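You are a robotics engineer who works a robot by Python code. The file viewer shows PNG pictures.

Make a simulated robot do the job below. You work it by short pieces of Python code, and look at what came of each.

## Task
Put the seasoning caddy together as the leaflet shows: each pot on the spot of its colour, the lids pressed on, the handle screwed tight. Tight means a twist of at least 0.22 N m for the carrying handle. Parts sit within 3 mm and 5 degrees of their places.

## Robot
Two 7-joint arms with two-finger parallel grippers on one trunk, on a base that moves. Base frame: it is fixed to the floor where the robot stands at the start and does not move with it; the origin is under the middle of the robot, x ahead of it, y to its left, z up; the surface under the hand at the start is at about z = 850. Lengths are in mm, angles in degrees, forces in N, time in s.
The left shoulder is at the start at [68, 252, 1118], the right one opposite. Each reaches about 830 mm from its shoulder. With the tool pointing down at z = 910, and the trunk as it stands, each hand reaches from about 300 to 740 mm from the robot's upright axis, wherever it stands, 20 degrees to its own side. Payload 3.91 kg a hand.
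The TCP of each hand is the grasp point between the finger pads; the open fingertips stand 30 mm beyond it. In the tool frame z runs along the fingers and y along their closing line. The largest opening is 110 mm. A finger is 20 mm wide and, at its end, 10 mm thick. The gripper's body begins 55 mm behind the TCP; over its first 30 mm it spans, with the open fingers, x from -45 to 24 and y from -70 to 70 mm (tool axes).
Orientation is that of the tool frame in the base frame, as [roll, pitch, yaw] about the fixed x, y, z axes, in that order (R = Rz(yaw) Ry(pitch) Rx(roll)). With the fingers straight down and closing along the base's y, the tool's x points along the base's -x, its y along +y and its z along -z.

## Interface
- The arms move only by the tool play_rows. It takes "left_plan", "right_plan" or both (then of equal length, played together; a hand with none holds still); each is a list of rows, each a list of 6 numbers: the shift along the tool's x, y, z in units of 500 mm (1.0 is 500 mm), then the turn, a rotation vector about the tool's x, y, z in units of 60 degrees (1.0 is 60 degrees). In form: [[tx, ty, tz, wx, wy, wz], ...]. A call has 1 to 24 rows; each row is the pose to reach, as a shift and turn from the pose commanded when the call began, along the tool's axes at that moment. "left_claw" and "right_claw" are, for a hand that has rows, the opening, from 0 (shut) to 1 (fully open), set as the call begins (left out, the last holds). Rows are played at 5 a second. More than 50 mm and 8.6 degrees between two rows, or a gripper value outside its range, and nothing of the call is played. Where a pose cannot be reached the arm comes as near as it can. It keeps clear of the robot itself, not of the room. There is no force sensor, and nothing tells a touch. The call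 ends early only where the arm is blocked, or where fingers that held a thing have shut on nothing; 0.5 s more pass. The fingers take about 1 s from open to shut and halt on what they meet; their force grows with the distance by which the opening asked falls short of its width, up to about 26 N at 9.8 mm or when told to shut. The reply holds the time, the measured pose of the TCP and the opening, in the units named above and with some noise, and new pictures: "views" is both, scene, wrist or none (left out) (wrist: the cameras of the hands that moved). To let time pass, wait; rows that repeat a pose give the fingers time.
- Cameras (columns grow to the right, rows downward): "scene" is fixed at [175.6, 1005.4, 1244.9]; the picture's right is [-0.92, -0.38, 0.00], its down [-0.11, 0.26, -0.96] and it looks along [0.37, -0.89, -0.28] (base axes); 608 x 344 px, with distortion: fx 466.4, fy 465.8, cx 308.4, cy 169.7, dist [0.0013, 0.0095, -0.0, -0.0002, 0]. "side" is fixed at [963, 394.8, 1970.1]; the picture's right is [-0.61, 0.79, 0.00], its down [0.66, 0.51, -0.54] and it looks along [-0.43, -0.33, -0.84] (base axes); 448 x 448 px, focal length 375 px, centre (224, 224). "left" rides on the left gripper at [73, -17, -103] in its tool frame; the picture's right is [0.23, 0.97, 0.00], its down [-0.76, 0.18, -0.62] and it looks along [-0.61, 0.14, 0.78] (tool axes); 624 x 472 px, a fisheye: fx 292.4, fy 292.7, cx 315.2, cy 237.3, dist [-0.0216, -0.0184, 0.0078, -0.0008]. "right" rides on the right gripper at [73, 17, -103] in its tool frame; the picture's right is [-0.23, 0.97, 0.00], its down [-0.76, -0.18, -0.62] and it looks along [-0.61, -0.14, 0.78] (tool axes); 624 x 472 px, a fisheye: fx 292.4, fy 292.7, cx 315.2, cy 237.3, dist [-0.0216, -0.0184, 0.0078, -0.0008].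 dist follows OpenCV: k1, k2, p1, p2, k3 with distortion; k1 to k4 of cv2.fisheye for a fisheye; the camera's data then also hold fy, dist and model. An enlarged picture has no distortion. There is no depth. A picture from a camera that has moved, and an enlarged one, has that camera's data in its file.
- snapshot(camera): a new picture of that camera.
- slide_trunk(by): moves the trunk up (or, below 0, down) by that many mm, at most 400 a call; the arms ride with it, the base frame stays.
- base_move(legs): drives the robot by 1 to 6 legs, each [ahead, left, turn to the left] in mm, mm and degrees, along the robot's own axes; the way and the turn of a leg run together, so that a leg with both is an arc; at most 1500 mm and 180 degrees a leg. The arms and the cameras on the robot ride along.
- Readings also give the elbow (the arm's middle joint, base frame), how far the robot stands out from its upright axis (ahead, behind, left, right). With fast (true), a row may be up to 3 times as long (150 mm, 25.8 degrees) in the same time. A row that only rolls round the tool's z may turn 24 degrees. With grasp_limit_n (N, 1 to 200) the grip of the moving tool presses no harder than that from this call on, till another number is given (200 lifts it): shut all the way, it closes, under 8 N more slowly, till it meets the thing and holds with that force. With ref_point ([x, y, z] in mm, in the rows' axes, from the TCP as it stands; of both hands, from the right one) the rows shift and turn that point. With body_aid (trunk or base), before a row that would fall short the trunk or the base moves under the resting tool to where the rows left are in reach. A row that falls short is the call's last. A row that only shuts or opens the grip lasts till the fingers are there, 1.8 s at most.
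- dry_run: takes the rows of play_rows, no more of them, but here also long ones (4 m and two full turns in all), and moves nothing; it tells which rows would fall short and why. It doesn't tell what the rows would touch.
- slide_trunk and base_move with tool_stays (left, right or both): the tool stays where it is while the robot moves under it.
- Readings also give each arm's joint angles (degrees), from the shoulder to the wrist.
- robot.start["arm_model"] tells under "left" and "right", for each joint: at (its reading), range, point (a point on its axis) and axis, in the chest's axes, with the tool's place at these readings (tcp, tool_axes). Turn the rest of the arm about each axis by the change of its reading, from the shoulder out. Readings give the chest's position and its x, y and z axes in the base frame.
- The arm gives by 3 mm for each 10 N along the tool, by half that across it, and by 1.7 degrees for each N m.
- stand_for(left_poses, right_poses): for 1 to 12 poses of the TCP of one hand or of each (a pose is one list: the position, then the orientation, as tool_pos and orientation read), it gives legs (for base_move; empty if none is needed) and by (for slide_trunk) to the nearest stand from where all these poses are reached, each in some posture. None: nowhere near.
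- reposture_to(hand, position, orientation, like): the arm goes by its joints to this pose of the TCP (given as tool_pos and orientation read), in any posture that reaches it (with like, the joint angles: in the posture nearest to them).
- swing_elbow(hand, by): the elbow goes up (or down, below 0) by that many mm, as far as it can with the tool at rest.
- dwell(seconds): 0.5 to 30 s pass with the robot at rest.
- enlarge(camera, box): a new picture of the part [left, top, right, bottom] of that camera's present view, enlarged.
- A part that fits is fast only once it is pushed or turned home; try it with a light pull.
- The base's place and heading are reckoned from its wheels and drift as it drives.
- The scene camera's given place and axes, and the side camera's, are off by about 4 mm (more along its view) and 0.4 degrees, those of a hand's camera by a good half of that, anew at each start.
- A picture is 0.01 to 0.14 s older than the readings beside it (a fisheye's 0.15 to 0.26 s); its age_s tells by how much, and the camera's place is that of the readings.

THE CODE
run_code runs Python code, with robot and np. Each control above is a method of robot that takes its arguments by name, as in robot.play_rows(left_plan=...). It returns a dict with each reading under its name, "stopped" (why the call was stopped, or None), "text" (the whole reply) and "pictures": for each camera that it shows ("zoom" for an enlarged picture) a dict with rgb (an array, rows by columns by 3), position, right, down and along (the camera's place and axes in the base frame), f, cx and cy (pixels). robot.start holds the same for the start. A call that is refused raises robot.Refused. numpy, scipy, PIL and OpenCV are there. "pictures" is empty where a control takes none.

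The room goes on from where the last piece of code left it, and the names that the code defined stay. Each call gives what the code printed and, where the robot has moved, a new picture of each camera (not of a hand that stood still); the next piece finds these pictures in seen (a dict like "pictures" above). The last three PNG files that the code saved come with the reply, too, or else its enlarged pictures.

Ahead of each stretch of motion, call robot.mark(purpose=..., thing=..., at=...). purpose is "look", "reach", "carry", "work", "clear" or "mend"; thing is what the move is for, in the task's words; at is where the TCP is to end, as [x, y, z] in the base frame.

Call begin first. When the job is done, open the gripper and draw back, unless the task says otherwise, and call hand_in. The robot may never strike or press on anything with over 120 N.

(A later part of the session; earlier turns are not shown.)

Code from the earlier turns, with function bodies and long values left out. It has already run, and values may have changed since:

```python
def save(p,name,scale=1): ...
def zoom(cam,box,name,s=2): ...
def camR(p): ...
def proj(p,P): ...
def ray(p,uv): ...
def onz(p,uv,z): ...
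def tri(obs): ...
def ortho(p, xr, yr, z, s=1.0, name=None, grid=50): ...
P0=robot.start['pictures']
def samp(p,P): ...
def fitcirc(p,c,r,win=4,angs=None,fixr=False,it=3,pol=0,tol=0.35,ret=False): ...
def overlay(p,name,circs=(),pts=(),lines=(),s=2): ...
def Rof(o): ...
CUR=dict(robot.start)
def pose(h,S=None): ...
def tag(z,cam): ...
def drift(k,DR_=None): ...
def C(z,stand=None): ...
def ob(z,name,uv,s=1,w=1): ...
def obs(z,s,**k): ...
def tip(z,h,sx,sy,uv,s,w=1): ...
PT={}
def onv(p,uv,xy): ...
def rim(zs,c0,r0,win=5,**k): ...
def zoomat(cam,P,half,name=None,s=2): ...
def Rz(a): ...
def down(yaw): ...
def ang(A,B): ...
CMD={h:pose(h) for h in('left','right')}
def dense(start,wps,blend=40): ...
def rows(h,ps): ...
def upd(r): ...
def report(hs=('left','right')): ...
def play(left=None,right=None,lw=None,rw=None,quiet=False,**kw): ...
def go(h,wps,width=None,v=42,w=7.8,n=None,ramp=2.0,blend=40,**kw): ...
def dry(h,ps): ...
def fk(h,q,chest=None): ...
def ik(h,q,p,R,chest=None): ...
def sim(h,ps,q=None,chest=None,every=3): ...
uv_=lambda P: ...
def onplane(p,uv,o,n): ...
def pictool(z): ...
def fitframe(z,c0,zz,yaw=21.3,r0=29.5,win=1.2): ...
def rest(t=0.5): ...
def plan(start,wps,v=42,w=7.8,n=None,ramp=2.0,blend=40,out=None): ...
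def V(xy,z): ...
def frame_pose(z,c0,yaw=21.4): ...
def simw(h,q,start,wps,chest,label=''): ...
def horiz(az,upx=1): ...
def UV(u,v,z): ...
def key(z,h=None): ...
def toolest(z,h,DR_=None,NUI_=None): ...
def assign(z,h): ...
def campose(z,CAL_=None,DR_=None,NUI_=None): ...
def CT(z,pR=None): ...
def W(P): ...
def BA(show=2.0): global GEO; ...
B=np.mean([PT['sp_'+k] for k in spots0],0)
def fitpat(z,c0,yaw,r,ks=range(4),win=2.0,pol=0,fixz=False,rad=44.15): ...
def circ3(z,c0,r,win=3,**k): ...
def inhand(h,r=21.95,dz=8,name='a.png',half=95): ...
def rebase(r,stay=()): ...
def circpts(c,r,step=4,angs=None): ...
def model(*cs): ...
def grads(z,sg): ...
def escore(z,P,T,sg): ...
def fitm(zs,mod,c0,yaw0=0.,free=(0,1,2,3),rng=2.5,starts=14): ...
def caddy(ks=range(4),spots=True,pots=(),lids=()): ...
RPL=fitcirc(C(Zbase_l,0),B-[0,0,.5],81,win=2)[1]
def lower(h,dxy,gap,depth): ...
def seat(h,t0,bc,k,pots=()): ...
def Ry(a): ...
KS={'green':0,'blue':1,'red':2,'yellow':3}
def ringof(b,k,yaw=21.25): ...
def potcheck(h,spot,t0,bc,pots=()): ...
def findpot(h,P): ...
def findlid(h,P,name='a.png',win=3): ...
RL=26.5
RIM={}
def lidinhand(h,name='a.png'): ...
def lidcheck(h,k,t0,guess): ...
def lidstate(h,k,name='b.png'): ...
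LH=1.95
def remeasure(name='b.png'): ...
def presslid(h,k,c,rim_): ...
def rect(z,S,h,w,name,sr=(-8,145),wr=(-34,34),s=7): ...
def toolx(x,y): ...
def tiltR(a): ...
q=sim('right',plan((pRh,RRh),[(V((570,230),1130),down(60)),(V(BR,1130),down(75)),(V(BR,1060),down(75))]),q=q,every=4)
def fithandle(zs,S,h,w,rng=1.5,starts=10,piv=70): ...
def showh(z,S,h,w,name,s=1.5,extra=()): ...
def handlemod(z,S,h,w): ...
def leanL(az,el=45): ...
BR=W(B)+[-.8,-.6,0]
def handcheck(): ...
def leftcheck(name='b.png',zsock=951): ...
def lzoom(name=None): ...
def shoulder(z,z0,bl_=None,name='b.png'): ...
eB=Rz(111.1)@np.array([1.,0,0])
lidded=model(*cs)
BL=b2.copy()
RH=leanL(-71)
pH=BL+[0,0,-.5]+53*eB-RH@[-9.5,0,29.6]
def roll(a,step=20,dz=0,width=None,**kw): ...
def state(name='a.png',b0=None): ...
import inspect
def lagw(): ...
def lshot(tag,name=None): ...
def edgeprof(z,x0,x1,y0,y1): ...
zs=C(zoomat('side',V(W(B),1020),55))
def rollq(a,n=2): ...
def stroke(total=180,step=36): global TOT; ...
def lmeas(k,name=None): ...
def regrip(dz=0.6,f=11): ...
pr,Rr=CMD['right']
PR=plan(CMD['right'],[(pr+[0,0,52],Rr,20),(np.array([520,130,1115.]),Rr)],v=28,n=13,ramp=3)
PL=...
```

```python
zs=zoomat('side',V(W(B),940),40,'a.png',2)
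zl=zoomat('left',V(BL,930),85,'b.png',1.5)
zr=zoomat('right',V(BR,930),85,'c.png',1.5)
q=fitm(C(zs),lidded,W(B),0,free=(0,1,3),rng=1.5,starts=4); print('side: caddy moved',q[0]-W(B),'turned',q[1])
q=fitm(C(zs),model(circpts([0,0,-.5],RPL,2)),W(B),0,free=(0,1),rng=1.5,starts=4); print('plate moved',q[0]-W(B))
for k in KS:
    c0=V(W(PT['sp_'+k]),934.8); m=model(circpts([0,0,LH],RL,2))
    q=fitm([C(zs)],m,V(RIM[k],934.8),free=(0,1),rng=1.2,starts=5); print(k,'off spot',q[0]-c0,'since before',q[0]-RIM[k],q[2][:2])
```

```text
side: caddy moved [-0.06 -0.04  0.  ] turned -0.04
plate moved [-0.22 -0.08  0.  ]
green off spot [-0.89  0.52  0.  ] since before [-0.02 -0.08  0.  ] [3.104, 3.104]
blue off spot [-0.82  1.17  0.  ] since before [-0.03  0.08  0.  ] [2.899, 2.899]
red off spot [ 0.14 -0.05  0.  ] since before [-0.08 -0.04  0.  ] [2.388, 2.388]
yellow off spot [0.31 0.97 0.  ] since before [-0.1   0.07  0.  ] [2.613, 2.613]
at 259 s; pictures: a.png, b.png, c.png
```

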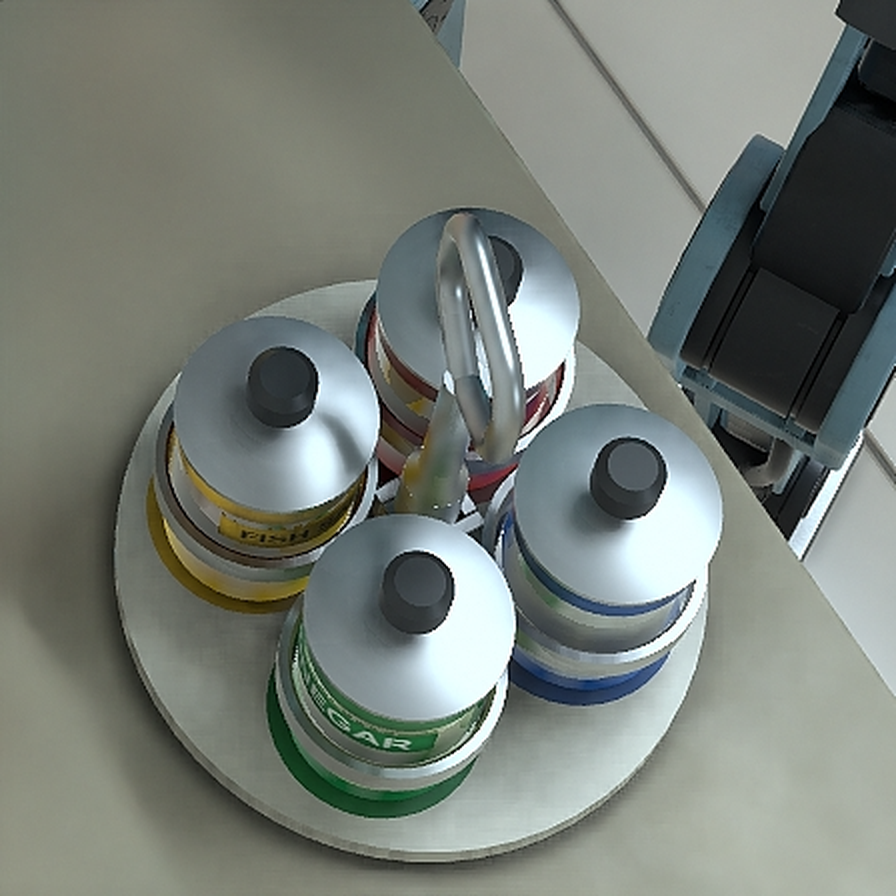

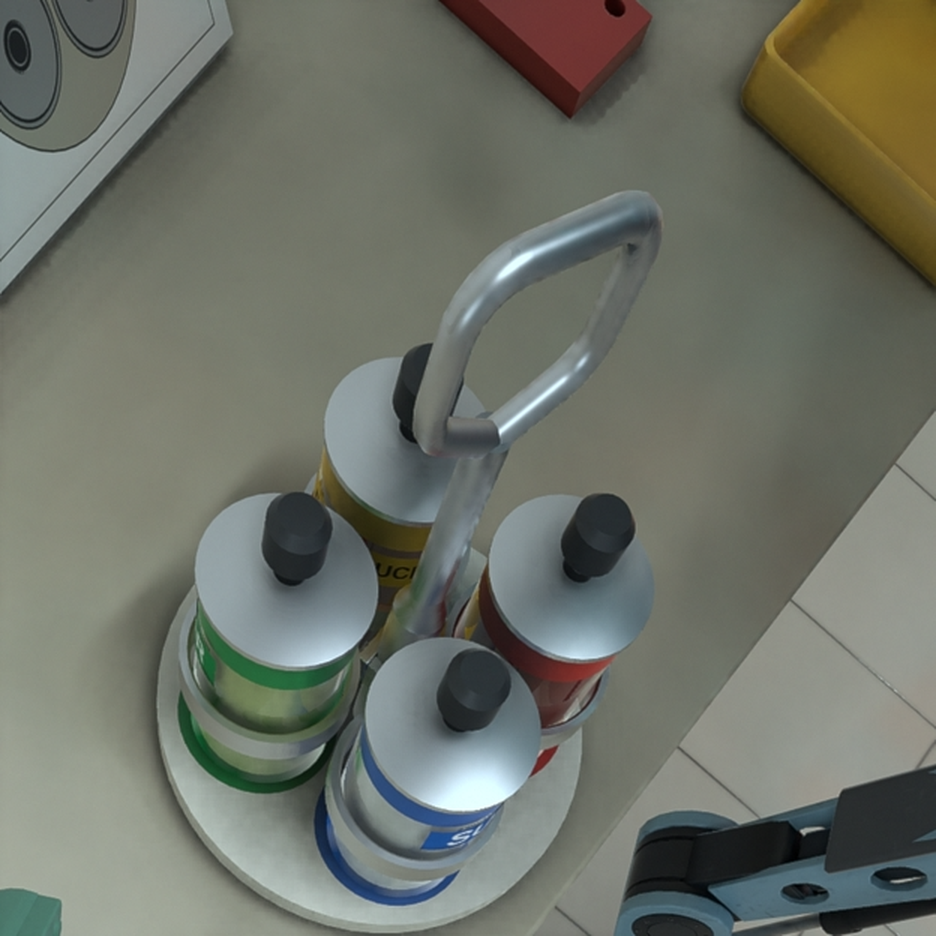

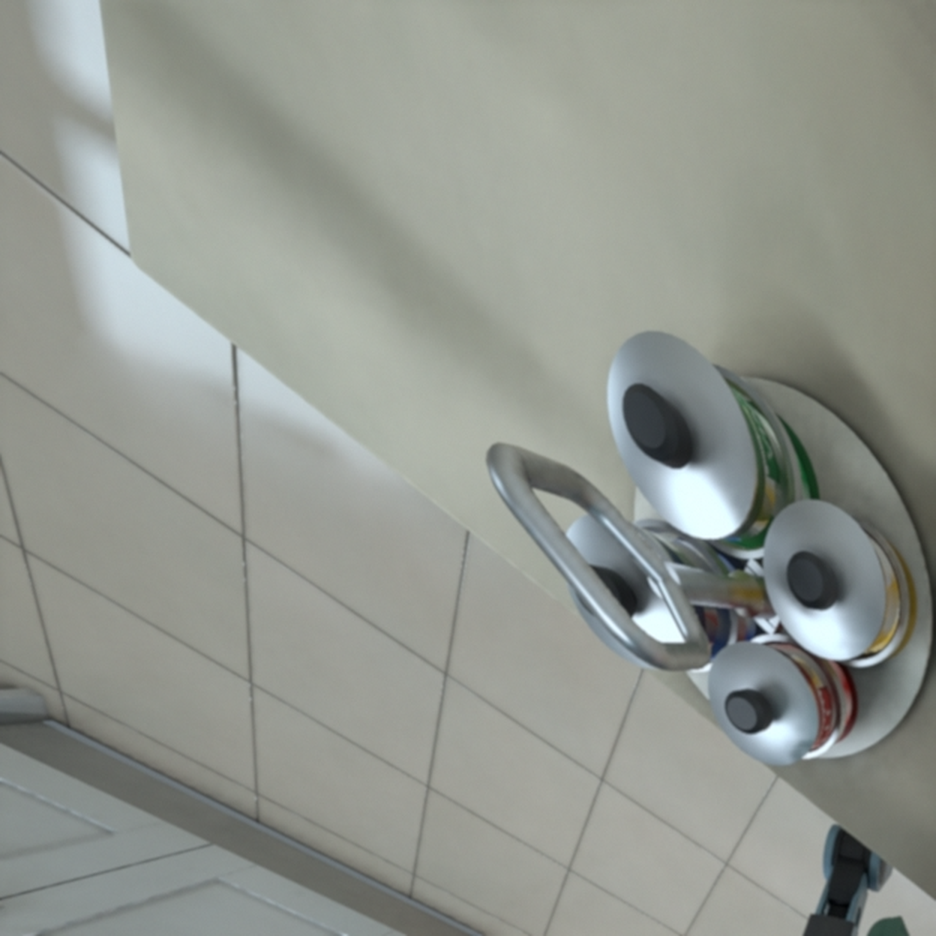

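```python
from PIL import Image
a=P0['side']['rgb']; b=robot.snapshot(camera='side')['pictures']['side']['rgb']
Image.fromarray(np.hstack([a,b]).astype('uint8')).resize((1792,896),Image.LANCZOS).save('a.png')
```

```text
at 259 s; pictures: a.png
```

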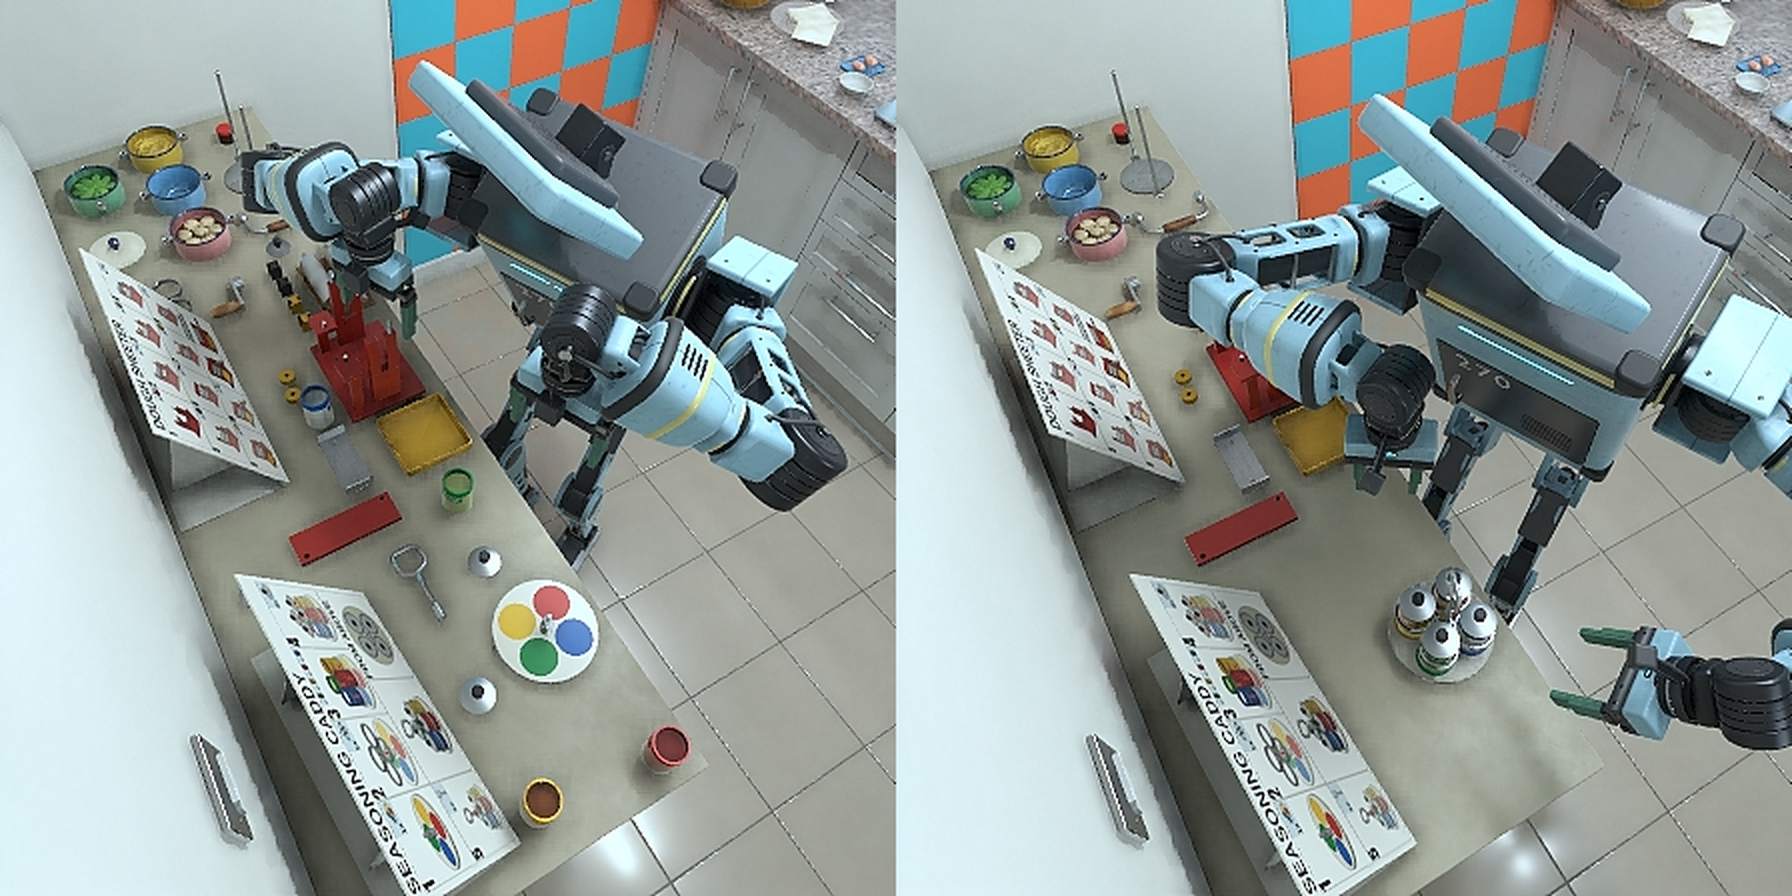

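Request:
hand_in()

```text
Handed in.
```

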